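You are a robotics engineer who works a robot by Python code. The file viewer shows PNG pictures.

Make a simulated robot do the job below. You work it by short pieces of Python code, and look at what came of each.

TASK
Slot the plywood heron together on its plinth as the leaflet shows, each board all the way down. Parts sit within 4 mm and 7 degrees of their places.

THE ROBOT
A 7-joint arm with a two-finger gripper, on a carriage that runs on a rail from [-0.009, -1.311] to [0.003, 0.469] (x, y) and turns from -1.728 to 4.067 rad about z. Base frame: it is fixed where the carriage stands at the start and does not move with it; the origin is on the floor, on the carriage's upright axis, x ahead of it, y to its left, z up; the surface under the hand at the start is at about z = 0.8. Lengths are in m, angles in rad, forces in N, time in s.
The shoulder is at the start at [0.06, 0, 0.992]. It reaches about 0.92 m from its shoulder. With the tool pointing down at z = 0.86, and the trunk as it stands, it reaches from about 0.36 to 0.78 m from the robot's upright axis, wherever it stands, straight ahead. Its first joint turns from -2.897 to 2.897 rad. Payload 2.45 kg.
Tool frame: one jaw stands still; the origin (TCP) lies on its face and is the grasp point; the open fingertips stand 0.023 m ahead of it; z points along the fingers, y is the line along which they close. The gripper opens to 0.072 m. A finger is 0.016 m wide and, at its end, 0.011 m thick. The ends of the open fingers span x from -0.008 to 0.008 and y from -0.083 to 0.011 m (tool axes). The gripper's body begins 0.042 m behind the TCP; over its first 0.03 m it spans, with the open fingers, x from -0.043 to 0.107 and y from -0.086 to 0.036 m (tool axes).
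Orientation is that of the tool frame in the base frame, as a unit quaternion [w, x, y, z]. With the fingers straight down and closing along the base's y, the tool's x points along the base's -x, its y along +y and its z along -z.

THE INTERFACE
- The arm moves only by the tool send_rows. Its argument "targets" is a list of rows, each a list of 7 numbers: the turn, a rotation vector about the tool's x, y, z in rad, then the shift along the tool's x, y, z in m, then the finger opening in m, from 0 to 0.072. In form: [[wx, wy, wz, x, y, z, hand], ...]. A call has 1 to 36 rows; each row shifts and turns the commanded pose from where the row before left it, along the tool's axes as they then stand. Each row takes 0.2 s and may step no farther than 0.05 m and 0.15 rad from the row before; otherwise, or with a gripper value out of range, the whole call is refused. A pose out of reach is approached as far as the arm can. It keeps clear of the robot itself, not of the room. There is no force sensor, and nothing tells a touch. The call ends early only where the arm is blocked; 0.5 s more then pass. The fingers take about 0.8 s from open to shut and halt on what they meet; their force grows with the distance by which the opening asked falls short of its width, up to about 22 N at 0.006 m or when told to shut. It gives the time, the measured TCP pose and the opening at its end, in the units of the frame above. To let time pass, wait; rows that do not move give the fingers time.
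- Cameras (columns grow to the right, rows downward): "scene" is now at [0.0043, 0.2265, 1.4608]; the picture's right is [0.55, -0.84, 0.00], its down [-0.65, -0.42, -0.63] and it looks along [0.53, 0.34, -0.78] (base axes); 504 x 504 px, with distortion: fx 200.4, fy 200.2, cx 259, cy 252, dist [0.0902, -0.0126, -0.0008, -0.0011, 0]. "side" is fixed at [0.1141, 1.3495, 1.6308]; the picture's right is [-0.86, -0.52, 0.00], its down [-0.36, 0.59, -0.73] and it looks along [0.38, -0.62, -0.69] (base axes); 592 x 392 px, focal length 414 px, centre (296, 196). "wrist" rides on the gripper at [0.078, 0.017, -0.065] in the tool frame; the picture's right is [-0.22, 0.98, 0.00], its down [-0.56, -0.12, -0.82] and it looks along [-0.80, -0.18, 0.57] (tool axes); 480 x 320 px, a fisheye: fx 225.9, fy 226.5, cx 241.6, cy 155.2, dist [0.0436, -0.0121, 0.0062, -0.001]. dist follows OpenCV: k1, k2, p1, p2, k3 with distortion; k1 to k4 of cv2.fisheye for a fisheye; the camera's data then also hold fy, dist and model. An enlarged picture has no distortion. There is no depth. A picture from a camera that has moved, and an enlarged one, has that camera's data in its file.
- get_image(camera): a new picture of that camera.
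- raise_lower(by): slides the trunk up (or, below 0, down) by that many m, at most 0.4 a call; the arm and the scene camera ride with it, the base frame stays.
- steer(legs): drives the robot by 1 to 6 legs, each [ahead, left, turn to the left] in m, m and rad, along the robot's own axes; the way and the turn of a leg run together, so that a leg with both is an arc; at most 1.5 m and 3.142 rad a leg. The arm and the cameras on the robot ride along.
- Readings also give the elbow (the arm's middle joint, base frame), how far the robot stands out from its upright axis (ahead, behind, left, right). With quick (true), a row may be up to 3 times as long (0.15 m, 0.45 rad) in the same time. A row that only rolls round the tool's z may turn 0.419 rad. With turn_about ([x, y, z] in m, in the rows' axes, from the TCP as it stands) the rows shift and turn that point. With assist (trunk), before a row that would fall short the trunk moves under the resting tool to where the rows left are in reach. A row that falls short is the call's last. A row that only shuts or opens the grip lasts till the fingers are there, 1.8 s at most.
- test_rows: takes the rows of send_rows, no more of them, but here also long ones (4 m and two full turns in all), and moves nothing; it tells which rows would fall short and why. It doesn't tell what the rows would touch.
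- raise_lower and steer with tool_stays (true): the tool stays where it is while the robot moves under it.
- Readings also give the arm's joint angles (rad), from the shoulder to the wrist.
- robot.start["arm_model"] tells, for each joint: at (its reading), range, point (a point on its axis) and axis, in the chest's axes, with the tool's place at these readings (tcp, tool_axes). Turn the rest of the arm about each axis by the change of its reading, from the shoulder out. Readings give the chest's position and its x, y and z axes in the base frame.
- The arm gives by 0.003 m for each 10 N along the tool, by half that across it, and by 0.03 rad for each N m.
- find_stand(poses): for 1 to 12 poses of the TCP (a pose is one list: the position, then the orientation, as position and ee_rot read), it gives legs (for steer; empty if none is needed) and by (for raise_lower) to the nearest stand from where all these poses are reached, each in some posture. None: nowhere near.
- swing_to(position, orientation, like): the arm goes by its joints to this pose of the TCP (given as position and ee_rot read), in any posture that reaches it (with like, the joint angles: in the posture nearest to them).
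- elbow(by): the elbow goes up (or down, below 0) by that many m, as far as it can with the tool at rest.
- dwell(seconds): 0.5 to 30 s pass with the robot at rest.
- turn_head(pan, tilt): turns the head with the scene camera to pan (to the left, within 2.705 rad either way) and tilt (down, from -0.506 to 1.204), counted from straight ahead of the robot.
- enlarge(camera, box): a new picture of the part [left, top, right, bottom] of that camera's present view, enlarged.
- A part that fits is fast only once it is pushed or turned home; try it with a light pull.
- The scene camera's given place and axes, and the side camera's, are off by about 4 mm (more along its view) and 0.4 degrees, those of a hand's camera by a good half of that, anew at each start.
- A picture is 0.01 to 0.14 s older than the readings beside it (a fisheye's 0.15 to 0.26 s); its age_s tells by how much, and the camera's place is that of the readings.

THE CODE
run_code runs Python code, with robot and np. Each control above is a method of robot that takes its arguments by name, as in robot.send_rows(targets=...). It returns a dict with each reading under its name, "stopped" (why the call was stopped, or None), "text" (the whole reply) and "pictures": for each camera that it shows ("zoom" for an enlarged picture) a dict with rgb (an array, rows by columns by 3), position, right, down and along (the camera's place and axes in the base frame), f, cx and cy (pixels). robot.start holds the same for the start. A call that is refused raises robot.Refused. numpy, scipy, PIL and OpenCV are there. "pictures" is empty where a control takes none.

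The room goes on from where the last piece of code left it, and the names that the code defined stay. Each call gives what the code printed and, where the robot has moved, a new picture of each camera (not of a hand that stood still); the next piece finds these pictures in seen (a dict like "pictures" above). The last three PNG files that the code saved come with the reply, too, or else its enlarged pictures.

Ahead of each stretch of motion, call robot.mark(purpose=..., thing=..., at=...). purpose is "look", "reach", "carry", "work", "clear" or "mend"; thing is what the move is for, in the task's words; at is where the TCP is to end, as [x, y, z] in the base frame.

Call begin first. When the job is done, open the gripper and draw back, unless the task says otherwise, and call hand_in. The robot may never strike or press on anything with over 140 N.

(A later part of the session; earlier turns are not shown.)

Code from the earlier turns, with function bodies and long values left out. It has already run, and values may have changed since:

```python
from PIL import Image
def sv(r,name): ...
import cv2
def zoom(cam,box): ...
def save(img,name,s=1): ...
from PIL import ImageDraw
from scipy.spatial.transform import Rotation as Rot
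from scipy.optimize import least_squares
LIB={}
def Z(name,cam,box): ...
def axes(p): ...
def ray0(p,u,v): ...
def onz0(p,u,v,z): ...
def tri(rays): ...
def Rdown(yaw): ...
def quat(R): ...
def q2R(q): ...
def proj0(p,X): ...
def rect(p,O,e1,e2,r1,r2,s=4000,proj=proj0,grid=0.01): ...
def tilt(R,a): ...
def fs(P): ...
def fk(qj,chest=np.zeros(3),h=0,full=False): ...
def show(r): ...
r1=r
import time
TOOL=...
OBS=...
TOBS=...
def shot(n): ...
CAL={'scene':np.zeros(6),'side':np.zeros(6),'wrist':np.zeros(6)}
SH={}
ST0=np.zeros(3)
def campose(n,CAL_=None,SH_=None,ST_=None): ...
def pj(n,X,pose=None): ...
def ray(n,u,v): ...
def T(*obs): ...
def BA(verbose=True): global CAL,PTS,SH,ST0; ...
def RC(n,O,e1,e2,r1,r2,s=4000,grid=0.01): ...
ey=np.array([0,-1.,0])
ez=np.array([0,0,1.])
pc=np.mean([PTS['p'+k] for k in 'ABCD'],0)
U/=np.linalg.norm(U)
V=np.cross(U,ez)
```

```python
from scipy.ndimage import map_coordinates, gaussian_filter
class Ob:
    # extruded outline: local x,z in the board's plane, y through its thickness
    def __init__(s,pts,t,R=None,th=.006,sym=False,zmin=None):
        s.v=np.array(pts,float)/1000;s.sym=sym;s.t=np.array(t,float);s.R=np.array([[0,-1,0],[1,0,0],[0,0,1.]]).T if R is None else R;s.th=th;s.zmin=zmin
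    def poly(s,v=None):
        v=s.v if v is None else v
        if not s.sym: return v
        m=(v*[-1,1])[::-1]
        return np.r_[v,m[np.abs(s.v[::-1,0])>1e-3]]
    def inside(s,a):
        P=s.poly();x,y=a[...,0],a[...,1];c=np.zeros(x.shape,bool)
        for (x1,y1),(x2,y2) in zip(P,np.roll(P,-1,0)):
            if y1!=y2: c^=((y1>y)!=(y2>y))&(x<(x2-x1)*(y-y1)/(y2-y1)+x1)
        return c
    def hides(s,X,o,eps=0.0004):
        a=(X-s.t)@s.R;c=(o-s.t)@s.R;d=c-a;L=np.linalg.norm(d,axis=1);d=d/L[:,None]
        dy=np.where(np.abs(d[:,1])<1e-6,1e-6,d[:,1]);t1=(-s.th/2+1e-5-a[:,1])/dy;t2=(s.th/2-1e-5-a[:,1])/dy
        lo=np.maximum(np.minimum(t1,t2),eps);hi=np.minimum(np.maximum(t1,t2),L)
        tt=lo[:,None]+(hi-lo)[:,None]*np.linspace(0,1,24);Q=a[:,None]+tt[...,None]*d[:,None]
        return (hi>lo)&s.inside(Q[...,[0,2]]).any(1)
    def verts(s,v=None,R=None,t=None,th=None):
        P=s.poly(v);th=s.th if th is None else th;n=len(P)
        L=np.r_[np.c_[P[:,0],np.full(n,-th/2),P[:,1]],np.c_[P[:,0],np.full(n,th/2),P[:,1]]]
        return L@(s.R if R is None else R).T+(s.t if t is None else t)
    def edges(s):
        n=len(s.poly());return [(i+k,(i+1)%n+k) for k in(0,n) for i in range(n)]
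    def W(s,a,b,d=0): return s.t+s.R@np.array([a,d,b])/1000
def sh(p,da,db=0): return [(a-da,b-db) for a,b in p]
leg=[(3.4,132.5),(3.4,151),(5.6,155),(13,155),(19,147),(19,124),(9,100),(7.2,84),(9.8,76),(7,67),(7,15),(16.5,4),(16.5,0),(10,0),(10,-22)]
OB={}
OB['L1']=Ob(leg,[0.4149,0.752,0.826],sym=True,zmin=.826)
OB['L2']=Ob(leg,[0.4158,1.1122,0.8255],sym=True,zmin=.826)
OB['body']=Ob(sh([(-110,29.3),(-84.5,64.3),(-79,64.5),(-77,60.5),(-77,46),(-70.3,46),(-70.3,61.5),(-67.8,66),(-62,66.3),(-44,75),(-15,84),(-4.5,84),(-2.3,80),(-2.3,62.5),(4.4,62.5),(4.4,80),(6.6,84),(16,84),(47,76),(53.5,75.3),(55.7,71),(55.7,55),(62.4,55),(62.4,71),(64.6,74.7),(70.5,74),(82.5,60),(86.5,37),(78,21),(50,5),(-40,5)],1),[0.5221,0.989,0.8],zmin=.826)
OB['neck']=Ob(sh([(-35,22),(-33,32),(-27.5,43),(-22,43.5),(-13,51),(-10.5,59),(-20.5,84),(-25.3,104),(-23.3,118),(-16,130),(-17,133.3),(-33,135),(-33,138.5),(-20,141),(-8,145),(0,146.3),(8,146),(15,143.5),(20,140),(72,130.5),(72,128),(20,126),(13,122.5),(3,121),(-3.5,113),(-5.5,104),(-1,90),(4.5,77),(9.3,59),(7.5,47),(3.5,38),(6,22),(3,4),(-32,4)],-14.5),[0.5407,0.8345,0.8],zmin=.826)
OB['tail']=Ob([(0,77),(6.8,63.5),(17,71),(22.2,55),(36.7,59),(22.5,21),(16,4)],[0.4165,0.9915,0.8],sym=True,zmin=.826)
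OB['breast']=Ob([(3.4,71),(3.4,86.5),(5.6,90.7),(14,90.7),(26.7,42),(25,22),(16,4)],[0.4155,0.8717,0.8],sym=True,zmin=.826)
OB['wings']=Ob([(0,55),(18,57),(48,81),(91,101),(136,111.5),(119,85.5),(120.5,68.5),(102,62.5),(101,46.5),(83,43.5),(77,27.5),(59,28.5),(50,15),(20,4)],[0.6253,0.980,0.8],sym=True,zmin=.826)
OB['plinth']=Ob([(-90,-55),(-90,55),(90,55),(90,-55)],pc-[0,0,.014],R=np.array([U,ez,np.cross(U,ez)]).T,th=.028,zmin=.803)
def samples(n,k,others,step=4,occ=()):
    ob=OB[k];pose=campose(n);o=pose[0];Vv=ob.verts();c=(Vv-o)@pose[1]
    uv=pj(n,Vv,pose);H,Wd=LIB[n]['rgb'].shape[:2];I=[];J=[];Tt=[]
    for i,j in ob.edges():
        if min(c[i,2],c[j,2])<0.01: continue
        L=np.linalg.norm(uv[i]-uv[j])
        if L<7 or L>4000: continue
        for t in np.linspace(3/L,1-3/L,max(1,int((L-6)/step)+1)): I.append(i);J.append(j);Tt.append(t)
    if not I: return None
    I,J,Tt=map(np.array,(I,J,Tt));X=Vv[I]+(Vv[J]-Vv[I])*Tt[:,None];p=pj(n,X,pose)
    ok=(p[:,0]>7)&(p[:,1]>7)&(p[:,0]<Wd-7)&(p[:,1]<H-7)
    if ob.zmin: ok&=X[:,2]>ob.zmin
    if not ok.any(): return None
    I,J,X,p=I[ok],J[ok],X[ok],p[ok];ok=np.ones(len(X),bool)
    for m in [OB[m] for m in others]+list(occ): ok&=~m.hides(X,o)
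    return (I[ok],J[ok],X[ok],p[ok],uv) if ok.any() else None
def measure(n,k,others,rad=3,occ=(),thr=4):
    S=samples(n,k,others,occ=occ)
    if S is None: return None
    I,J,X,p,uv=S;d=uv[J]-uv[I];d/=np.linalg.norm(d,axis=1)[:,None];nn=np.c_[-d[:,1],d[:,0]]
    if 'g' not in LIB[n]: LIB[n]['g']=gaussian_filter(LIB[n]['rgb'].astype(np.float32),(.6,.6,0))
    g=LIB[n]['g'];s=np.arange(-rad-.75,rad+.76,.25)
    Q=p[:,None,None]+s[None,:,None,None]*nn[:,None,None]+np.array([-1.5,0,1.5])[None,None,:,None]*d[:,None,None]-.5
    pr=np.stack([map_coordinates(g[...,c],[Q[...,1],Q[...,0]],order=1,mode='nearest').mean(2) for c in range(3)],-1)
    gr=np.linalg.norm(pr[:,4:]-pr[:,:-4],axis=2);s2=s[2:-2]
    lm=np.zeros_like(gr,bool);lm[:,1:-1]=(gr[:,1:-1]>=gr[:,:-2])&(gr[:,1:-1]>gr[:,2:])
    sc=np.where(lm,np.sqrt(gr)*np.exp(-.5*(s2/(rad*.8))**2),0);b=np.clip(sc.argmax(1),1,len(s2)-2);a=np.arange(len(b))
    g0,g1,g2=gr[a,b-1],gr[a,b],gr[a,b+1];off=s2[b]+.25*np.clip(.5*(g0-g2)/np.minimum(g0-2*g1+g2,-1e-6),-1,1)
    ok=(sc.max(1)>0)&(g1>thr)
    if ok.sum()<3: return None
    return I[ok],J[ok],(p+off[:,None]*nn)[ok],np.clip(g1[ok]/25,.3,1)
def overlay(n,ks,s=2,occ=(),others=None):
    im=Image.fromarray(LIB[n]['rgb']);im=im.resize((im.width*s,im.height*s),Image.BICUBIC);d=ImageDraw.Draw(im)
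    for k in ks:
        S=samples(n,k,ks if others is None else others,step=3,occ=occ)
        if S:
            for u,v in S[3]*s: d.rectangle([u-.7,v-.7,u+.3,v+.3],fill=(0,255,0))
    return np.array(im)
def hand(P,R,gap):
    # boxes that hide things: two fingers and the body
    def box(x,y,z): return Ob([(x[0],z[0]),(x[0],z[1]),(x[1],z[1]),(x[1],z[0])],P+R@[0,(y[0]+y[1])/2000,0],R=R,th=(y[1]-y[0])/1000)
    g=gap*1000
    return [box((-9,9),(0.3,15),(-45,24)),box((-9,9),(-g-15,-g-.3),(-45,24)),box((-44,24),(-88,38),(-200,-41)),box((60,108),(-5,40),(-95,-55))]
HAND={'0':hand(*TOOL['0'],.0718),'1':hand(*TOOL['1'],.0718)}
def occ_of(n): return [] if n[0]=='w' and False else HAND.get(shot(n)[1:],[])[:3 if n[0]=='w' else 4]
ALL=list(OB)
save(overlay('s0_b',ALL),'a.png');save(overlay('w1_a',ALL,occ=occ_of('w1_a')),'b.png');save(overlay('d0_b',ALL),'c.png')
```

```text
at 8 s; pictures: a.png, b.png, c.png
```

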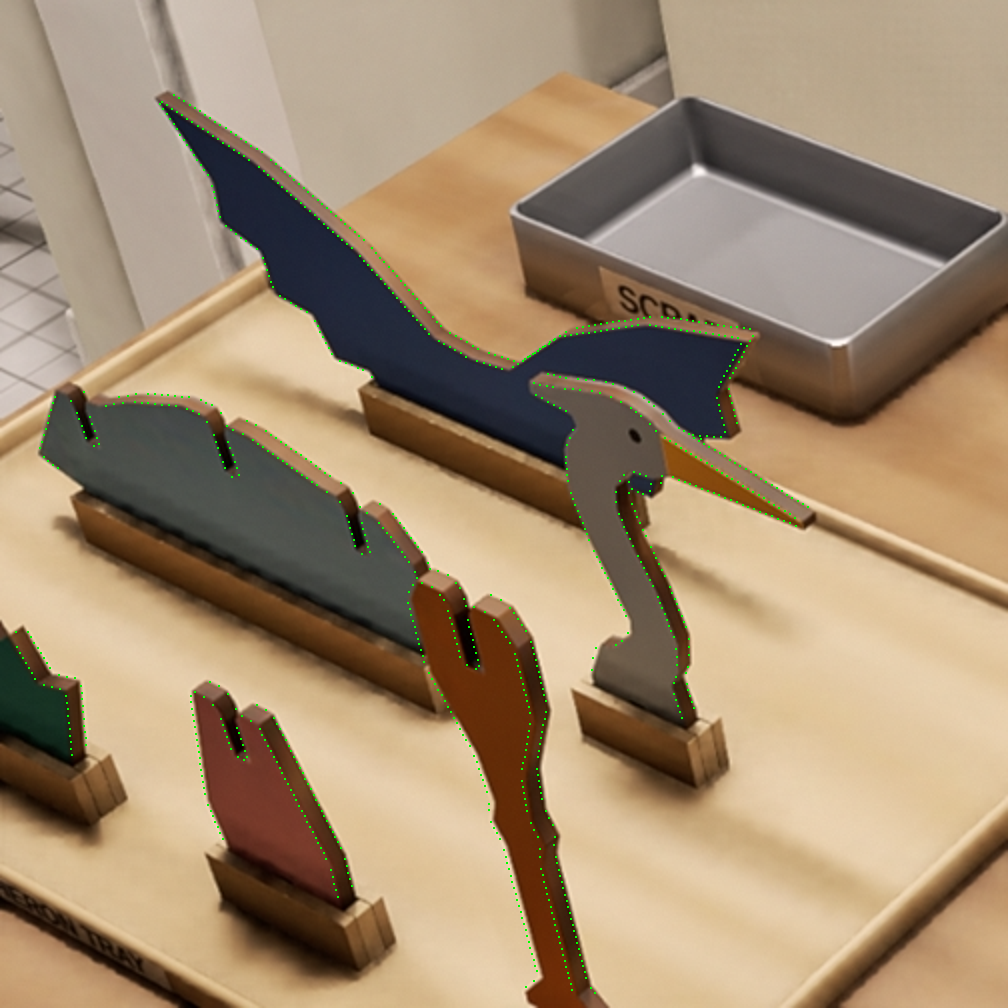

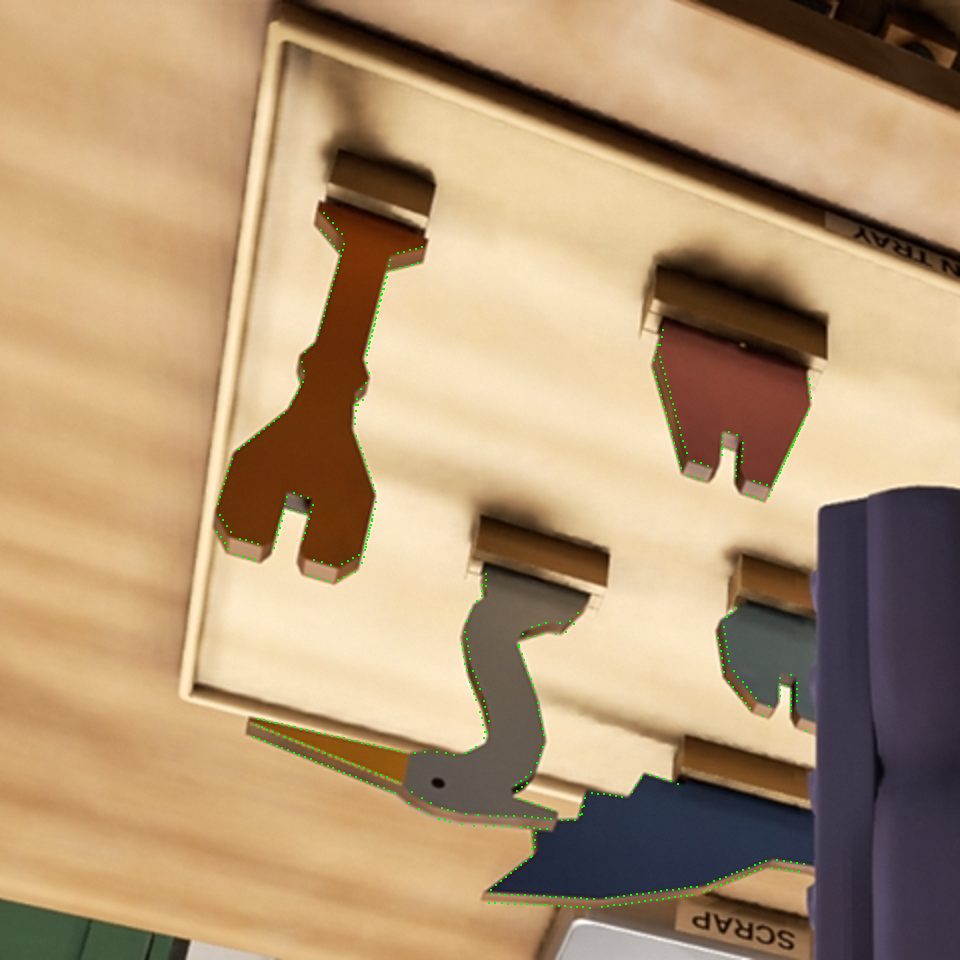

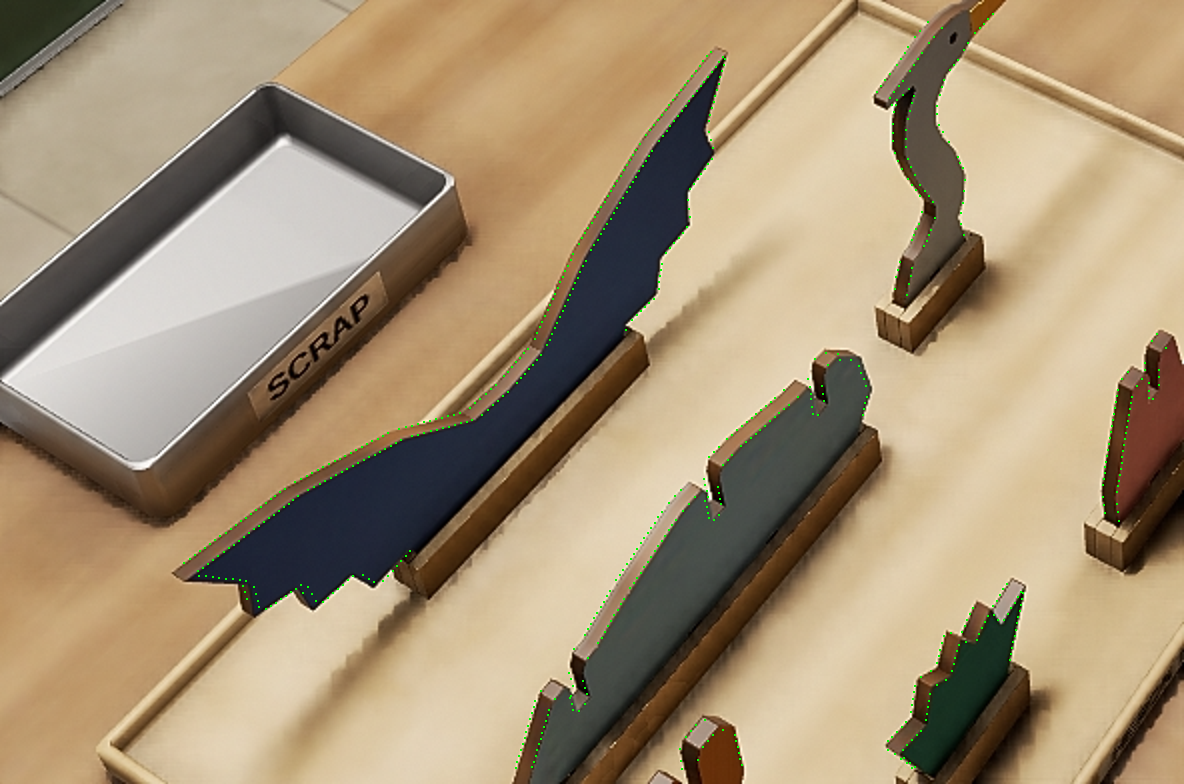

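```python
import copy
def RV(v): return cv2.Rodrigues(np.asarray(v,float))[0]
def solve(views,pose=(),shape=(),cal=False,shots=(),rads=(3,2,1.5),tobs=False,sig=1.0,pose_sig=None,verbose=True,tie=None,shape_sig=.002):
    """views: {image:[objects used]}; frees the named blocks; Gauss-Newton with re-measured edges"""
    global ST0
    X={};PS={}
    if cal:
        for c in CAL: X['c',c]=CAL[c].copy();PS['c',c]=np.array([.005]*3+[.003,.003,.005])*(0.6 if c=='wrist' else 1)
        X['st',0]=ST0.copy();PS['st',0]=np.array([.002,.002,.003])
    for s in shots: X['s',s]=SH.get(s,np.zeros(6)).copy();PS['s',s]=np.array([.001]*3+[.0005]*3)
    B0={k:(OB[k].R.copy(),OB[k].t.copy()) for k in pose};V0={k:OB[k].v.copy() for k in shape}
    for k in pose: X['p',k]=np.zeros(6);PS['p',k]=np.array((pose_sig or {}).get(k,[.05]*3+[.01]*3))
    for k in shape: X['v',k]=np.zeros(OB[k].v.size);PS['v',k]=np.full(OB[k].v.size,shape_sig)
    off={};N=0
    for b in X: off[b]=N;N+=len(X[b])
    def cp(n,X):
        c=LIB[n]['cam'];s=shot(n);return campose(n,{c:X.get(('c',c),CAL[c])},{s:X.get(('s',s),SH.get(s,np.zeros(6)))},X.get(('st',0),ST0))
    def ob(k,X):
        R,t=(OB[k].R,OB[k].t)
        if k in B0: d=X['p',k];R=B0[k][0]@RV(d[:3]);t=B0[k][1]+B0[k][0]@d[3:]
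        kk=(tie or {}).get(k,k);v=V0[kk]+X['v',kk].reshape(-1,2) if kk in V0 else OB[k].v
        if OB[k].sym and kk in V0: v=v.copy();v[np.abs(V0[kk][:,0])<1e-3,0]=0
        return v,R,t
    for rad in rads:
        G=[]
        for n,ks in views.items():
            for k in ks:
                m=measure(n,k,VIS.get(n,ks),rad=rad,occ=occ_of(n))
                if m is None: continue
                def fn(X,n=n,k=k,m=m):
                    uv=pj(n,OB[k].verts(*ob(k,X)),cp(n,X));a,b=uv[m[0]],uv[m[1]];d=b-a;d/=np.linalg.norm(d,axis=1)[:,None];e=m[2]-a
                    return e[:,0]*d[:,1]-e[:,1]*d[:,0]
                G.append((fn,[('c',LIB[n]['cam']),('s',shot(n)),('st',0),('p',k),('v',(tie or {}).get(k,k))],m[3]/sig,0.5,(n,k)))
        if tobs:
            for n,t,Xt,u,v in TOBS:
                def fn(X,n=n,t=t,Xt=Xt,u=u,v=v):
                    P_,R_=TOOL[t];Xw=P_+R_@Xt;st=X['st',0]
                    if t=='0': Xw=RV([0,0,st[2]])@Xw+[st[0],st[1],0]
                    c=cp(n,X);return (pj(n,Xw,c)[0]-[u/2,v/2])*np.linalg.norm(Xw-c[0])/LIB[n]['f']*1000
                G.append((fn,[('c',LIB[n]['cam']),('s',shot(n)),('st',0)],np.ones(2)/.7,2,(n,'tip')))
        for it in range(3):
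            H=np.zeros((N,N));g=np.zeros(N)
            for b in X:
                i=np.arange(len(X[b]))+off[b];H[i,i]+=1/PS[b]**2;g[i]+=X[b]/PS[b]**2
            for fn,bl,w_,cs,_ in G:
                r0=fn(X);Jc=[];ix=[]
                for b in bl:
                    if b not in X: continue
                    for i in range(len(X[b])):
                        X[b][i]+=1e-6;Jc.append((fn(X)-r0)/1e-6);X[b][i]-=1e-6;ix.append(off[b]+i)
                if not ix: continue
                Jm=np.array(Jc).T;W=w_**2/(1+(r0/(cs*max(1,rad/1.5)))**2);H[np.ix_(ix,ix)]+=Jm.T@(Jm*W[:,None]);g[ix]+=Jm.T@(W*r0)
            dx=-np.linalg.solve(H,g)
            for b in X: X[b]+=dx[off[b]:off[b]+len(X[b])]
        rep=[(nm,len(w_),round(float(np.median(np.abs(fn(X)))),2)) for fn,bl,w_,cs,nm in G]
        for k in set(pose)|set(shape)|set(tie or {}): OB[k].v,OB[k].R,OB[k].t=ob(k,X)
        for (a,b),x in X.items():
            if a=='c': CAL[b]=x.copy()
            if a=='s': SH[b]=x.copy()
            if a=='st': ST0=x.copy()
    sd=np.sqrt(np.diag(np.linalg.inv(H)))
    if verbose:
        print(' '.join('%s/%s:%d,%.2f'%(a,b,c,d) for (a,b),c,d in rep))
        for b in X:
            if b[0]!='v': print(b,np.round(X[b]*1000,2),'sd',np.round(sd[off[b]:off[b]+len(X[b])]*1000,2))
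def desc(k):
    o=OB[k];return '%s t=%s yaw(normal)=%.2f up=%s'%(k,np.round(o.t,4),np.degrees(np.arctan2(o.R[1,1],o.R[0,1])),np.round(o.R[:,2],4))
VIS={}
CV={n:list(ALL) for n in ['s0_plinth','s0_a','s0_b','s0_c','d0_plinth','d0_a','d0_b','d0_c','w0_plinth','s1_plinth','s1_a','s1_b','w1_plinth','w1_a','w1_b']}
t0=time.time()
solve(CV,pose=ALL,rads=(4,3),verbose=False)
solve(CV,pose=ALL,shape=[k for k in ALL if k!='L2'],tie={'L2':'L1'},cal=True,shots=['s0','s1','w0','w1'],tobs=True,rads=(2.5,2,1.5))
print(time.time()-t0)
for k in ALL: print(desc(k))
for k in ('L1','plinth','breast'): print(k,np.round(OB[k].v*1000,1).tolist())
save(overlay('s0_b',ALL),'a.png');save(overlay('d0_c',ALL),'c.png')
```

```text
s0_plinth/plinth:231,0.04 s0_a/L1:12,0.42 s0_a/L2:172,0.09 s0_a/body:116,0.16 s0_a/tail:79,0.18 s0_a/breast:84,0.20 s0_a/wings:126,0.12 s0_b/L1:157,0.12 s0_b/body:116,0.13 s0_b/neck:168,0.22 s0_b/tail:33,0.31 s0_b/breast:84,0.13 s0_b/wings:232,0.14 s0_c/L1:166,0.11 s0_c/body:114,0.12 s0_c/neck:168,0.20 s0_c/tail:64,0.17 s0_c/breast:84,0.13 s0_c/wings:33,0.18 d0_plinth/L1:77,0.17 d0_plinth/plinth:227,0.08 d0_a/L2:140,0.17 d0_a/body:93,0.13 d0_a/tail:81,0.20 d0_b/L2:16,0.13 d0_b/body:126,0.13 d0_b/neck:80,0.12 d0_b/tail:65,0.17 d0_b/breast:42,0.11 d0_b/wings:247,0.08 d0_c/L1:118,0.17 d0_c/body:90,0.14 d0_c/neck:138,0.17 d0_c/breast:64,0.13 d0_c/wings:111,0.07 d0_c/plinth:41,0.08 w0_plinth/plinth:224,0.04 s1_plinth/plinth:212,0.07 s1_a/L1:128,0.15 s1_a/body:63,0.14 s1_a/neck:173,0.21 s1_a/tail:3,0.13 s1_a/breast:72,0.11 s1_a/wings:95,0.15 s1_b/body:133,0.15 s1_b/neck:3,0.17 s1_b/tail:85,0.12 s1_b/breast:72,0.11 s1_b/wings:53,0.18 w1_plinth/plinth:211,0.11 w1_a/L1:144,0.11 w1_a/body:36,0.10 w1_a/neck:151,0.19 w1_a/breast:74,0.11 w1_a/wings:98,0.13 w1_b/L2:166,0.10 w1_b/body:36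,0.16 w1_b/tail:68,0.13 w0_grip/tip:2,0.10 w0_grip/tip:2,0.74 w0_grip/tip:2,0.56 s0_grip/tip:2,0.85 s1_b/tip:2,1.07 s1_b/tip:2,0.57 w1_a/tip:2,0.48
('c', 'scene') [-0.65 -3.22 -6.65 -0.96 -1.7   8.69] sd [1.69 1.48 1.4  0.78 0.84 0.84]
('c', 'side') [ 3.36  0.39 -1.8  -0.66  3.8   0.38] sd [1.15 1.55 1.61 1.39 1.18 1.28]
('c', 'wrist') [ 0.43  2.48  0.52 -0.28  0.07  1.01] sd [1.66 1.44 1.19 0.48 0.5  0.8 ]
('st', 0) [ 0.97 -0.36  0.34] sd [0.97 0.96 1.04]
('s', 's0') [-0.3   0.08 -0.18  0.11 -0.36  0.2 ] sd [0.75 0.82 0.85 0.46 0.44 0.44]
('s', 's1') [ 0.27 -0.21 -0.08 -0.14  0.31 -0.11] sd [0.75 0.82 0.84 0.46 0.44 0.44]
('s', 'w0') [ 0.24  0.62 -0.09  0.41  0.38  0.17] sd [0.88 0.91 0.87 0.42 0.41 0.46]
('s', 'w1') [-0.19 -0.35  0.15 -0.43 -0.37 -0.14] sd [0.87 0.9  0.86 0.42 0.42 0.46]
('p', 'L1') [-0.48 -0.41 -1.22  0.15 -0.03  0.15] sd [1.72 1.34 2.94 0.7  1.1  1.22]
('p', 'L2') [-0.85 -1.65  0.66 -0.26  0.15 -0.17] sd [1.71 1.59 3.68 1.01 1.27 1.38]
('p', 'body') [-6.13 -0.39 -2.61 -0.03 -0.33  0.69] sd [4.36 7.16 1.78 1.13 1.35 1.37]
('p', 'neck') [-1.14  9.21  8.01 -0.46 -0.08  0.62] sd [2.53 9.5  4.3  1.23 1.3  1.26]
('p', 'tail') [-0.67 -2.26 -1.3   0.01  0.08  0.51] sd [4.12 4.25 2.61 0.91 1.23 1.52]
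('p', 'breast') [ 0.91  1.54  1.25 -0.04  0.11  0.58] sd [3.29 3.42 3.15 0.79 1.17 1.54]
('p', 'wings') [-2.39 -4.69 -4.58 -0.2   0.28  0.02] sd [3.7  1.55 1.77 1.06 1.48 1.49]
('p', 'plinth') [ 2.92 -0.53 -0.68 -0.02  1.14 -0.46] sd [2.01 9.43 1.45 1.32 1.22 1.53]
18.06934928894043
L1 t=[0.4156 0.7513 0.8257] yaw(normal)=-0.22 up=[-0.0007  0.0009  1.    ]
L2 t=[0.4167 1.1116 0.8255] yaw(normal)=-0.31 up=[-0.0008  0.0007  1.    ]
body t=[0.521  0.9882 0.8019] yaw(normal)=-0.20 up=[0.0061 0.0034 1.    ]
neck t=[0.541  0.8345 0.8005] yaw(normal)=-0.08 up=[-0.0008 -0.002   1.    ]
tail t=[0.4164 0.9916 0.801 ] yaw(normal)=-0.25 up=[0.0003 0.0006 1.    ]
breast t=[0.416  0.8714 0.8003] yaw(normal)=-0.21 up=[-0.001   0.0012  1.    ]
wings t=[0.6266 0.9808 0.7994] yaw(normal)=-0.16 up=[-0.0008  0.0012  1.    ]
plinth t=[0.4668 0.4877 0.8124] yaw(normal)=150.99 up=[0.9431 0.3325 0.0014]
L1 [[3.3, 132.5], [3.3, 150.8], [5.3, 155.5], [14.0, 155.4], [18.8, 147.3], [18.9, 123.4], [9.0, 99.6], [6.8, 83.3], [9.8, 75.4], [6.9, 67.3], [6.8, 15.6], [16.9, 4.3], [16.5, 0.0], [10.0, 0.0], [10.0, -22.0]]
plinth [[-90.2, -55.1], [-90.1, 55.1], [90.1, 55.1], [90.1, -55.1]]
breast [[3.4, 71.0], [3.3, 86.6], [5.5, 91.0], [13.7, 90.9], [26.8, 41.4], [25.0, 22.0], [16.0, 4.0]]
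at 8 s; pictures: a.png, c.png
```

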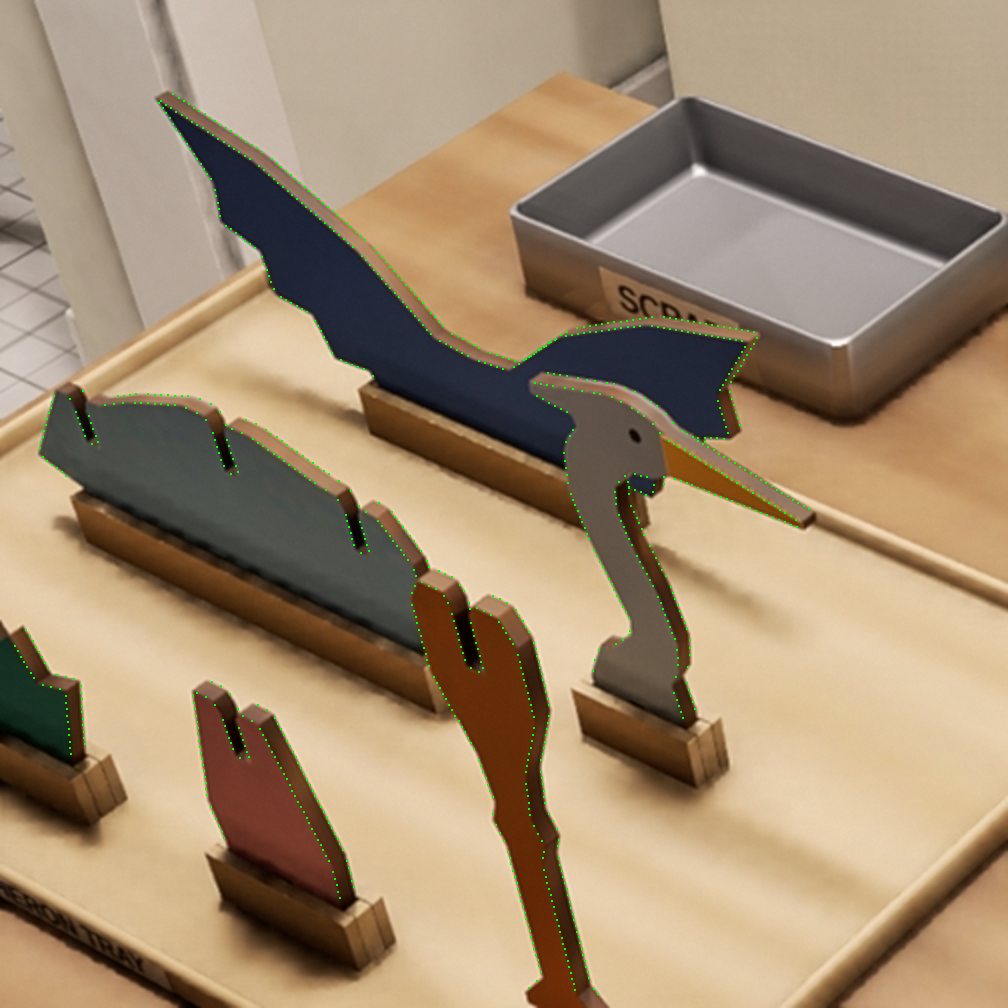

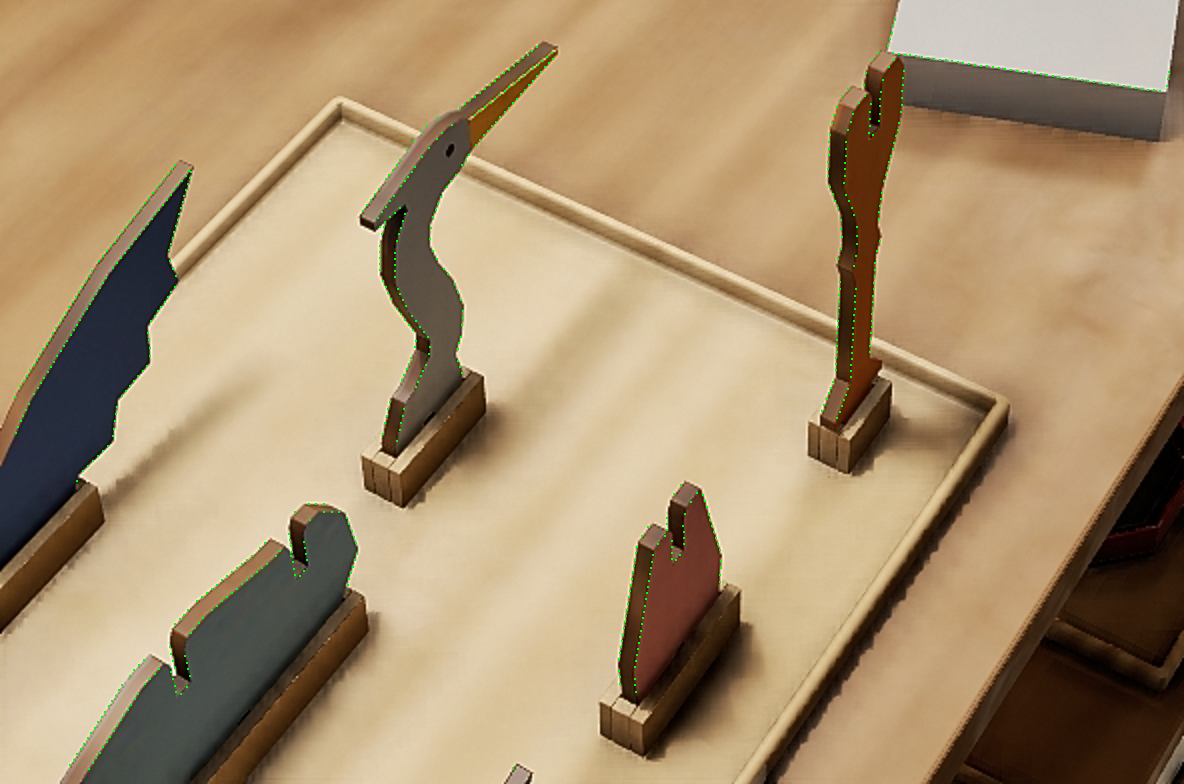

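```python
from scipy.spatial.transform import Slerp
CMD={'p':np.array([0.1510,0.8013,1.2722]),'R':Rdown(np.pi/2+0.6058),'g':0.072}
def path(wps,v=0.04,w=0.12,blend=0.03,ramp=2):
    P=[CMD['p']]+[np.array(a[0],float) for a in wps];Rs=[CMD['R']]
    for a in wps: Rs.append(Rs[-1] if a[1] is None else a[1])
    Gs=[CMD['g']]
    for a in wps: Gs.append(Gs[-1] if len(a)<3 or a[2] is None else a[2])
    vs=[a[3] if len(a)>3 else v for a in wps]
    L=[max(np.linalg.norm(P[i+1]-P[i])/vs[i],Rot.from_matrix(Rs[i].T@Rs[i+1]).magnitude()/w,1e-3) for i in range(len(wps))]
    S=np.r_[0,np.cumsum(L)];tot=S[-1];n=int(np.ceil(tot+(ramp if tot>2 else 0)))
    wt=np.ones(n)
    if tot>2:
        for i in range(min(ramp,n//2)): wt[i]=wt[-1-i]=(i+1)/(ramp+1)
    ss=np.cumsum(wt)/wt.sum()*tot;ss[-1]=tot;sl=Slerp(S,Rot.from_matrix(Rs));P=np.array(P)
    def pos(s): return np.array([np.interp(s,S,P[:,k]) for k in range(3)])
    out=[]
    for s in ss:
        p=pos(s)
        for i in range(1,len(wps)):
            b=min(blend,0.45*np.linalg.norm(P[i]-P[i-1]),0.45*np.linalg.norm(P[i+1]-P[i]))
            if b<1e-4: continue
            s0=S[i]-b/np.linalg.norm(P[i]-P[i-1])*L[i-1];s1=S[i]+b/np.linalg.norm(P[i+1]-P[i])*L[i]
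            if s0<s<s1:
                u=.5*(s-s0)/(S[i]-s0) if s<S[i] else .5+.5*(s-S[i])/(s1-S[i]);p=(1-u)**2*pos(s0)+2*u*(1-u)*P[i]+u*u*pos(s1)
        out.append((p,sl(min(s,tot)).as_matrix(),float(np.interp(s,S,Gs))))
    return out
def torows(pl):
    p,R=CMD['p'],CMD['R'];rows=[]
    for p2,R2,g in pl:
        rows.append([float(x) for x in np.r_[Rot.from_matrix(R.T@R2).as_rotvec(),R.T@(p2-p),g]]);p,R=p2,R2
    return rows
LOG=[]
def send(pl):
    global last
    r=robot.send_rows(targets=torows(pl));last=r;CMD['p'],CMD['R'],CMD['g']=pl[-1]
    e=Rot.from_matrix(q2R(r['ee_rot'])@CMD['R'].T).as_rotvec()
    print('stopped',r['stopped'],'t',r['time'],'pos',r['position'],'err mm',np.round((np.array(r['position'])-CMD['p'])*1000,1),'rot mrad',np.round(e*1000,1),'gap',r['finger_gap'],'q',r['joint angles'],'chest z',r['chest position'][2])
    LOG.append((copy.deepcopy(CMD),{k:v for k,v in r.items() if k!='pictures'}));return r
def go(wps,test=True,**k):
    pl=path(wps,**k)
    if test:
        t=robot.test_rows(targets=torows(pl))['text'];print(len(pl),'rows:',t)
        if 'short' in t and 'no row' not in t.lower() and 'none' not in t.lower(): print('NOT SENT');return None
    return send(pl)
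def grip(g,n=1): return send([(CMD['p'],CMD['R'],g)]*n)
RT=Rdown(np.pi+np.radians(-0.22))
pl=path([([0.408,0.7514,1.025],RT,0.03)])
print(len(pl),robot.test_rows(targets=torows(pl)))
```

```text
12 {'stopped': None, 'text': 'every row is in reach', 'every row is in reach': '', 'pictures': {}}
at 8 s; pictures: scene, wrist, side
```

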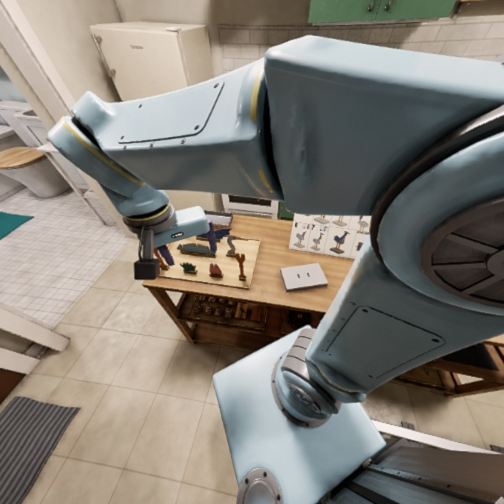

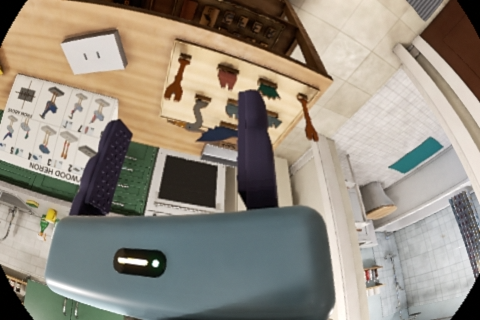

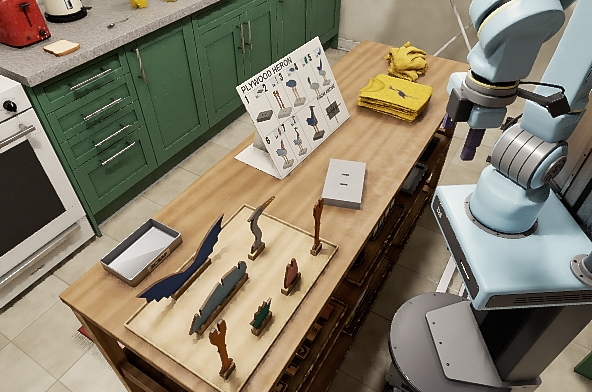

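```python
def go(wps,**k):
    pl=path(wps,**k);t=robot.test_rows(targets=torows(pl))['text']
    if t!='every row is in reach': print('NOT SENT',len(pl),t);return None
    print(len(pl),'rows');return send(pl)
robot.mark(purpose='reach',thing='first leg',at=[0.4123,0.7514,0.966])
r=go([([0.408,0.7514,1.025],RT,0.03)])
```

```text
12 rows
stopped None t 11.4 pos [0.4089, 0.7496, 1.0228] err mm [ 0.9 -1.8 -2.2] rot mrad [ 4.2 -1.4  1. ] gap 0.0306 q [-0.028, 0.447, -0.031, 2.051, -0.169, 0.747, -1.175] chest z 1.0913
at 11 s; pictures: scene, wrist, side
```

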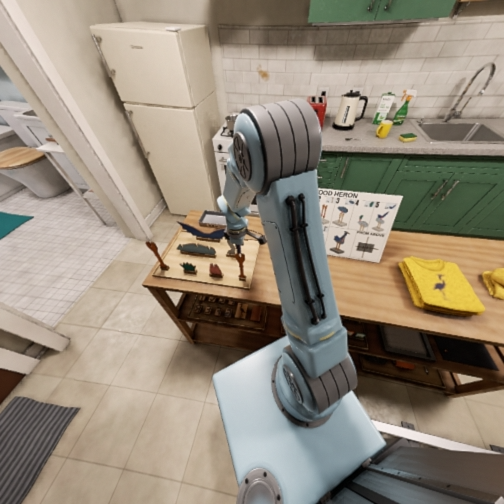

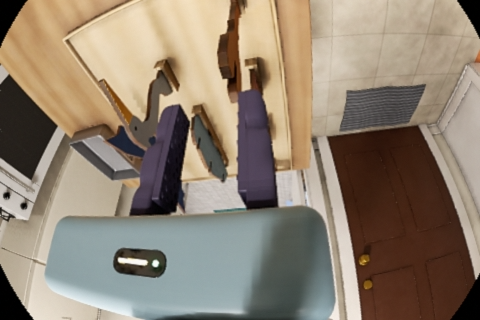

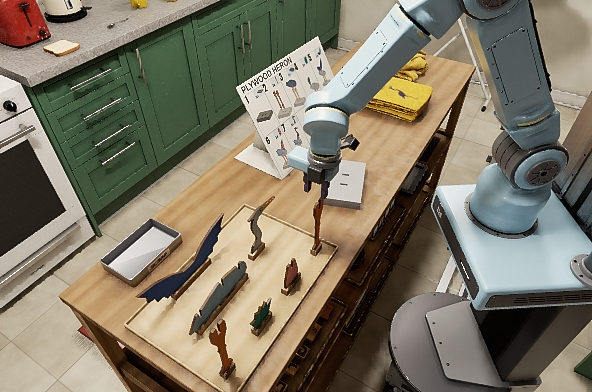

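```python
def fullproj(pic,X):
    c=(np.atleast_2d(X)-pic['position'])@axes(pic)
    K=np.array([[pic['f'],0,pic['cx']],[0,pic.get('fy',pic['f']),pic['cy']],[0,0,1.]])
    if pic.get('model')=='fisheye': return cv2.fisheye.projectPoints(c[:,None],np.zeros(3),np.zeros(3),K,np.array(pic['dist']))[0][:,0]
    return cv2.projectPoints(c,np.zeros(3),np.zeros(3),K,np.array(pic.get('dist',np.zeros(5))))[0][:,0]
FULL={}
def newshot(t):
    TOOL[t]=(np.array(last['position']),q2R(last['ee_rot']));HAND[t]=hand(*TOOL[t],last['finger_gap'])
    for c in ('scene','side','wrist'): FULL[c]=robot.get_image(camera=c)['pictures'][c]
def ZP(name,X,m=6):
    cam={'s':'scene','d':'side','w':'wrist'}[name[0]];pic=FULL[cam];H,W=pic['rgb'].shape[:2];uv=fullproj(pic,X)
    lo,hi=uv.min(0)-m,uv.max(0)+m;c=(lo+hi)/2;sz=hi-lo
    mn={'scene':(70,70),'side':(90,60),'wrist':(70,70)}[cam];k=max(1,*(sz/mn));sz=np.minimum(np.array(mn)*k,[W,H])
    lo=np.clip(c-sz/2,0,np.array([W,H])-sz);return Z(name,cam,np.r_[lo,lo+sz])
def tp(t,*x): return TOOL[t][0]+np.array(x)/1000@TOOL[t][1].T
newshot('2')
ZP('w2_a',np.r_[OB['L1'].verts(),tp('2',(0,10,20),(0,-30,20))]);ZP('w2_b',np.r_[OB['neck'].verts(),OB['body'].verts()])
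ZP('d2_a',np.r_[OB['L1'].verts(),tp('2',(0,10,-20),(0,-30,-20))]);ZP('s2_a',np.r_[OB['L1'].verts(),tp('2',(0,10,-20),(0,-30,-20))])
ZP('s2_b',np.r_[OB['L2'].verts(),OB['body'].verts()]);ZP('s2_c',OB['wings'].verts())
for n in ('w2_a','s2_a','d2_a'): save(overlay(n,ALL,occ=occ_of(n)),n+'.png')
```

```text
at 11 s; pictures: w2_a.png, s2_a.png, d2_a.png
```

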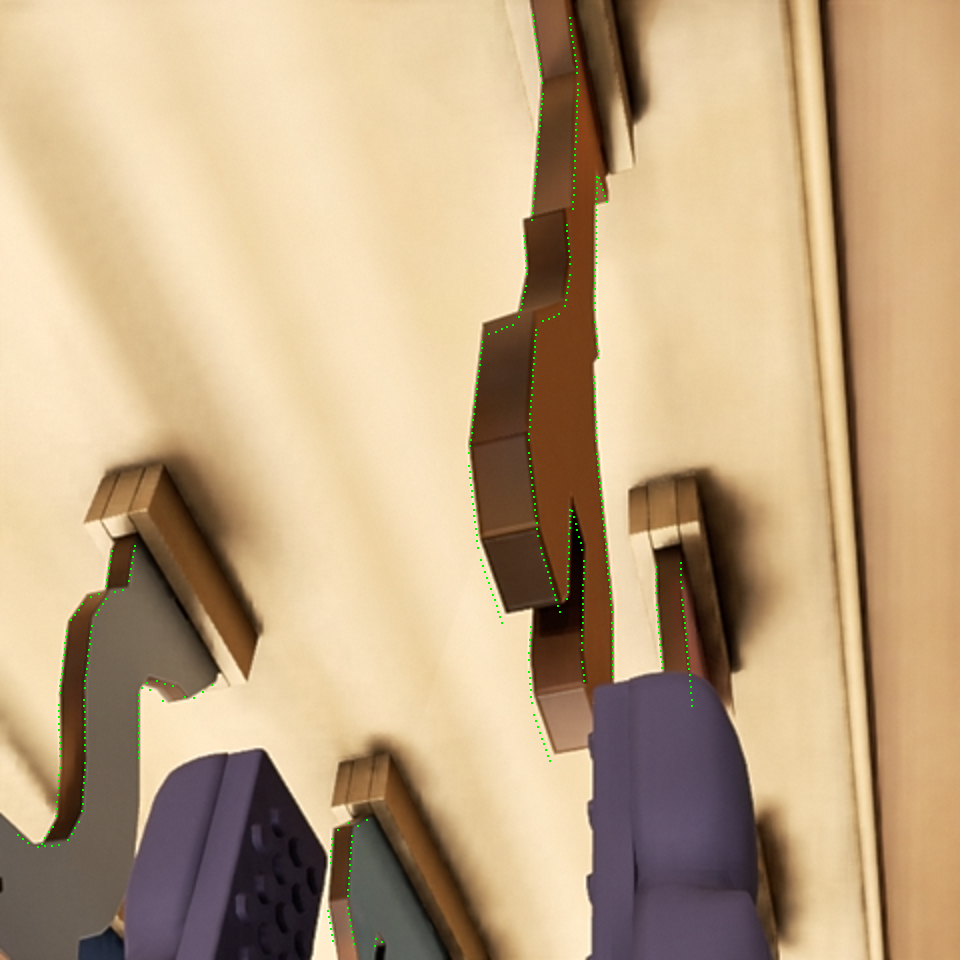

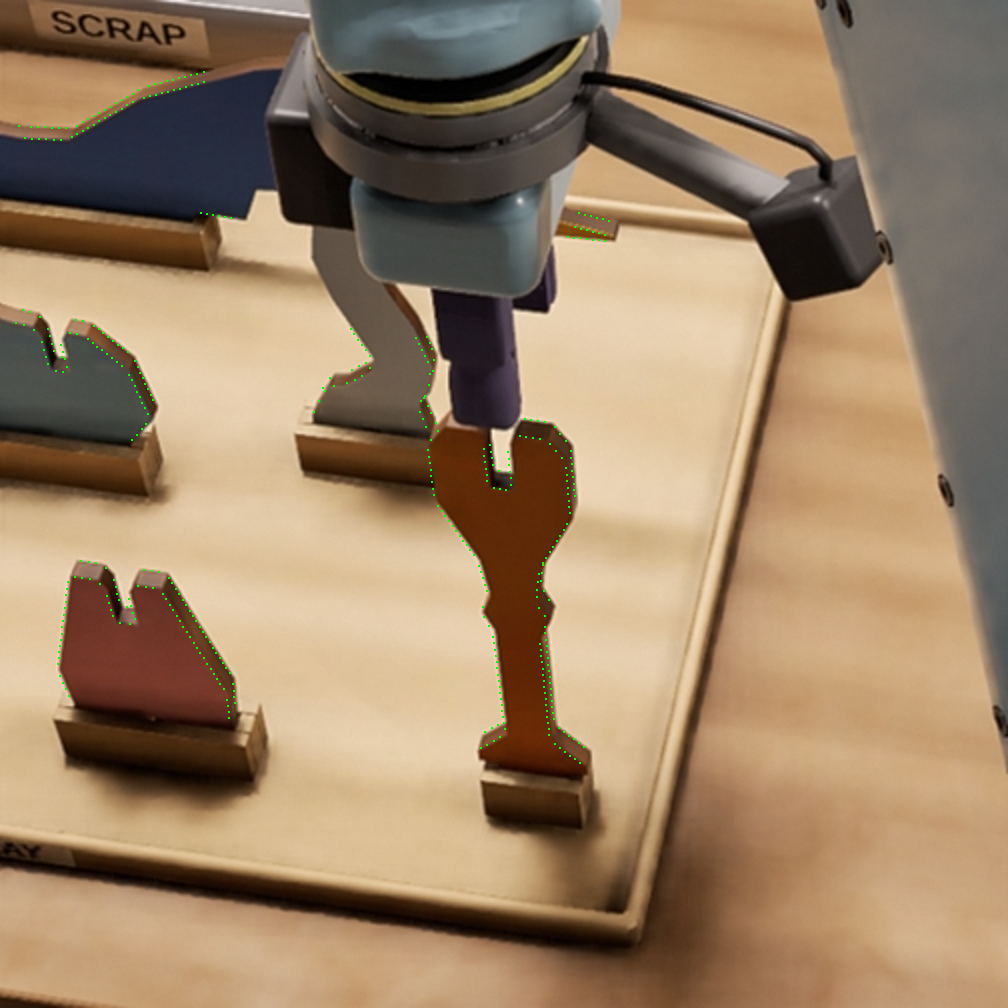

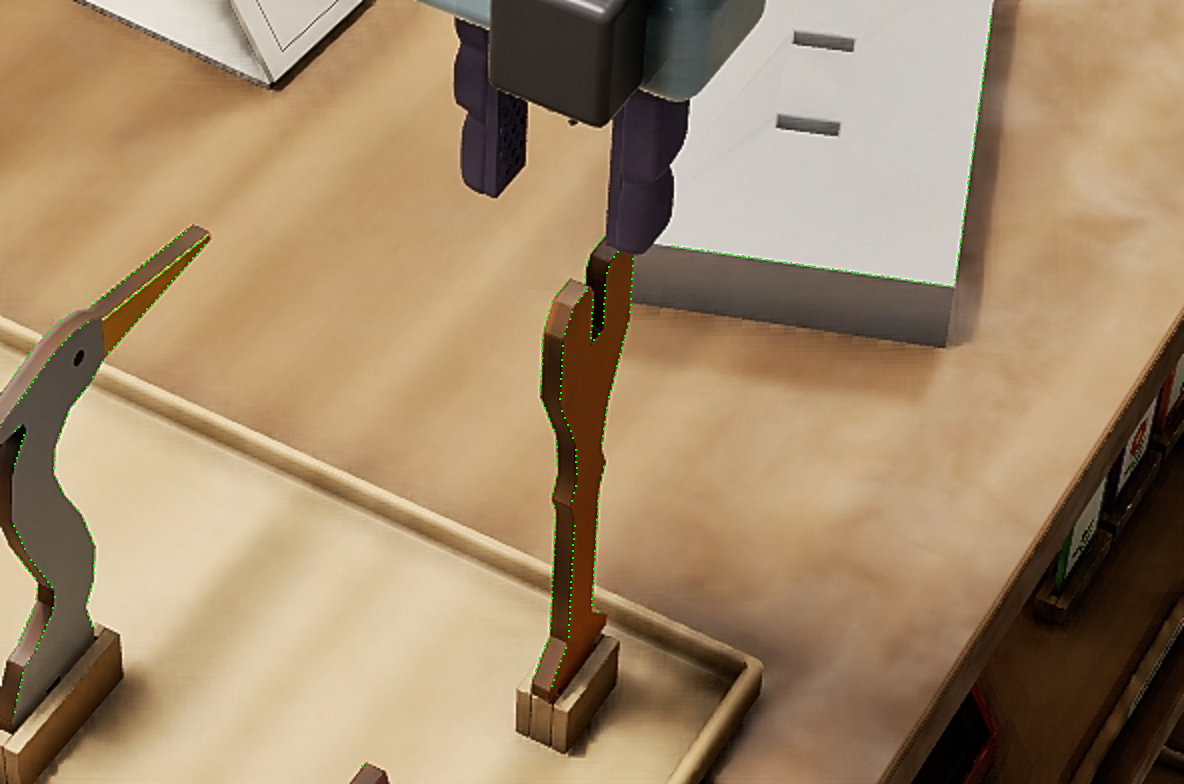

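```python
def edges(s):
    P=s.poly();n=len(P);E=[(i+k,(i+1)%n+k) for k in(0,n) for i in range(n)]
    a=P-np.roll(P,1,0);b=np.roll(P,-1,0)-P;ang=np.abs(np.arctan2(a[:,0]*b[:,1]-a[:,1]*b[:,0],(a*b).sum(1)))
    return E+[(i,i+n) for i in range(n) if ang[i]>0.45]
Ob.edges=edges
TOBS+=[('w2_a','2',(0.008,0,0.023),595,687),('w2_a','2',(0.008,-0.0306,0.023),262,749),('w2_a','2',(-0.008,-0.0306,0.023),327,858),
('d2_a','2',(-0.008,-0.0306,0.023),497,197),('d2_a','2',(0.008,-0.0306,0.023),526,165)]
NV={n:list(ALL) for n in ('w2_a','w2_b','d2_a','s2_a','s2_b','s2_c')}
solve(NV,shots=['w2','s2'],rads=(7,4,2),verbose=False)
CV.update(NV)
solve(CV,pose=ALL,shape=[k for k in ALL if k!='L2'],tie={'L2':'L1'},cal=True,shots=['s0','s1','w0','w1','s2','w2'],tobs=True,rads=(2,1.5),shape_sig=.001)
for k in ALL: print(desc(k))
for k,n in (('0','w0_plinth'),('1','w1_plinth'),('2','w2_a')):
    P_,R_=TOOL[k];print(R_.T@(LIB[n]['position']-P_),Rot.from_matrix(R_.T@axes(LIB[n])).as_rotvec())
save(overlay('w2_a',ALL,occ=occ_of('w2_a')),'a.png');save(overlay('w2_b',ALL,occ=occ_of('w2_b')),'b.png')
```

```text
s0_plinth/plinth:249,0.05 s0_a/L1:14,0.38 s0_a/L2:183,0.10 s0_a/body:125,0.18 s0_a/tail:85,0.17 s0_a/breast:89,0.20 s0_a/wings:127,0.13 s0_b/L1:171,0.12 s0_b/body:125,0.15 s0_b/neck:182,0.20 s0_b/tail:36,0.27 s0_b/breast:89,0.16 s0_b/wings:238,0.13 s0_c/L1:178,0.16 s0_c/body:123,0.12 s0_c/neck:179,0.17 s0_c/tail:69,0.16 s0_c/breast:89,0.13 s0_c/wings:34,0.16 d0_plinth/L1:94,0.20 d0_plinth/plinth:235,0.08 d0_a/L2:165,0.20 d0_a/body:102,0.12 d0_a/tail:97,0.17 d0_b/L2:20,0.15 d0_b/body:141,0.14 d0_b/neck:80,0.13 d0_b/tail:73,0.18 d0_b/breast:48,0.14 d0_b/wings:250,0.09 d0_c/L1:129,0.19 d0_c/body:101,0.15 d0_c/neck:147,0.13 d0_c/breast:67,0.16 d0_c/wings:113,0.06 d0_c/plinth:45,0.09 w0_plinth/plinth:236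,0.05 s1_plinth/plinth:225,0.07 s1_a/L1:141,0.17 s1_a/body:67,0.10 s1_a/neck:177,0.24 s1_a/tail:5,0.18 s1_a/breast:79,0.14 s1_a/wings:93,0.15 s1_b/body:147,0.14 s1_b/neck:4,0.14 s1_b/tail:94,0.12 s1_b/breast:79,0.12 s1_b/wings:52,0.18 w1_plinth/plinth:225,0.12 w1_a/L1:152,0.12 w1_a/body:37,0.10 w1_a/neck:150,0.22 w1_a/breast:79,0.13 w1_a/wings:98,0.17 w1_b/L2:177,0.11 w1_b/body:37,0.18 w1_b/tail:65,0.12 w2_a/L1:289,0.17 w2_a/body:30,0.21 w2_a/neck:95,0.11 w2_a/breast:26,0.16 w2_b/L1:98,0.14 w2_b/body:120,0.16 w2_b/neck:277,0.14 w2_b/wings:118,0.15 d2_a/L1:155,0.17 d2_a/neck:141,0.20 d2_a/breast:3,0.09 d2_a/plinth:74,0.11 s2_a/L1:127,0.18 s2_a/body:53,0.11 s2_a/neck:48,0.20 s2_a/breast:77,0.14 s2_a/wings:51,0.12 s2_b/L2:140,0.16 s2_b/body:125,0.17 s2_b/tail:75,0.18 s2_b/breast:61,0.13 s2_b/wings:161,0.11 s2_c/L1:19,0.14 s2_c/body:174,0.13 s2_c/neck:33,0.21 s2_c/tail:56,0.16 s2_c/breast:22,0.11 s2_c/wings:192,0.11 w0_grip/tip:2,0.06 w0_grip/tip:2,0.84 w0_grip/tip:2,0.46 s0_grip/tip:2,1.01 s1_b/tip:2,1.13 s1_b/tip:2,0.44 w1_a/tip:2,0.37 w2_a/tip:2,0.52 w2_a/tip:2,0.36 w2_a/tip:2,0.57 d2_a/tip:2,0.30 d2_a/tip:2,0.70
('c', 'scene') [-0.68 -3.23 -5.94 -0.86 -1.58  8.39] sd [0.98 1.06 1.17 0.66 0.62 0.69]
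('c', 'side') [ 2.91  0.79 -1.31 -0.65  3.17  0.37] sd [0.91 0.98 1.07 0.87 0.88 0.85]
('c', 'wrist') [ 1.2   1.81  2.18 -0.39  0.6   0.82] sd [0.94 1.1  0.95 0.38 0.38 0.49]
('st', 0) [ 0.44 -1.03  0.43] sd [0.77 0.65 0.91]
('s', 's0') [-0.18  0.09 -0.01  0.04 -0.46  0.44] sd [0.64 0.72 0.77 0.44 0.41 0.41]
('s', 's1') [ 0.17 -0.01 -0.02  0.05  0.35 -0.31] sd [0.64 0.65 0.64 0.39 0.39 0.36]
('s', 'w0') [ 0.35  0.57 -1.    0.46  0.05  0.34] sd [0.87 0.86 0.81 0.38 0.37 0.42]
('s', 'w1') [-0.61  0.   -0.68 -0.53 -0.74 -0.31] sd [0.71 0.71 0.71 0.37 0.37 0.39]
('s', 's2') [-0.01 -0.21 -0.21 -0.11  0.07 -0.04] sd [0.64 0.66 0.66 0.39 0.39 0.37]
('s', 'w2') [ 0.39 -0.37  1.92  0.04  0.74 -0.01] sd [0.78 0.73 0.76 0.36 0.35 0.37]
('p', 'L1') [ 0.44  0.48  0.09  0.37 -0.13 -0.1 ] sd [0.89 0.94 1.69 0.35 0.36 0.51]
('p', 'L2') [-0.24  0.47 -1.33  0.26 -0.    0.09] sd [1.08 1.2  3.33 0.5  0.56 0.61]
('p', 'body') [ 0.62  1.85 -0.25  0.27  0.    0.02] sd [3.21 3.57 1.34 0.56 0.53 0.56]
('p', 'neck') [ 0.1   1.23 -1.49  0.4  -0.11  0.03] sd [1.59 4.42 2.77 0.62 0.43 0.52]
('p', 'tail') [-0.66  1.22 -0.51  0.23 -0.09  0.03] sd [3.6  3.4  2.27 0.47 0.51 0.67]
('p', 'breast') [-0.53  0.38  0.05  0.3  -0.15 -0.15] sd [2.54 2.57 2.54 0.41 0.43 0.69]
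('p', 'wings') [ 0.73  0.74 -0.56  0.39  0.03  0.07] sd [2.92 1.18 1.38 0.55 0.57 0.64]
('p', 'plinth') [-0.07 -0.61  0.54 -0.39 -0.25 -0.5 ] sd [1.36 4.87 1.2  0.65 0.55 0.7 ]
L1 t=[0.4155 0.751  0.8256] yaw(normal)=-0.22 up=[-0.0011  0.0004  1.    ]
L2 t=[0.4167 1.1113 0.8256] yaw(normal)=-0.39 up=[-0.0006  0.0002  1.    ]
body t=[0.521  0.9879 0.8019] yaw(normal)=-0.21 up=[0.0055 0.0015 1.    ]
neck t=[0.5409 0.8341 0.8005] yaw(normal)=-0.16 up=[-0.0009 -0.0032  1.    ]
tail t=[0.4163 0.9913 0.801 ] yaw(normal)=-0.28 up=[ 0.0009 -0.0006  1.    ]
breast t=[0.4159 0.8711 0.8001] yaw(normal)=-0.21 up=[-0.0005  0.0008  1.    ]
wings t=[0.6267 0.9804 0.7995] yaw(normal)=-0.19 up=[-0.0015  0.0004  1.    ]
plinth t=[0.4665 0.4871 0.8122] yaw(normal)=164.38 up=[0.9433 0.3319 0.0014]
[ 0.0784  0.0171 -0.0643] [-0.6833 -0.8502  1.6356]
[ 0.0775  0.0183 -0.066 ] [-0.6808 -0.851   1.6341]
[ 0.0785  0.0185 -0.0649] [-0.679  -0.8511  1.6356]
at 11 s; pictures: a.png, b.png
```

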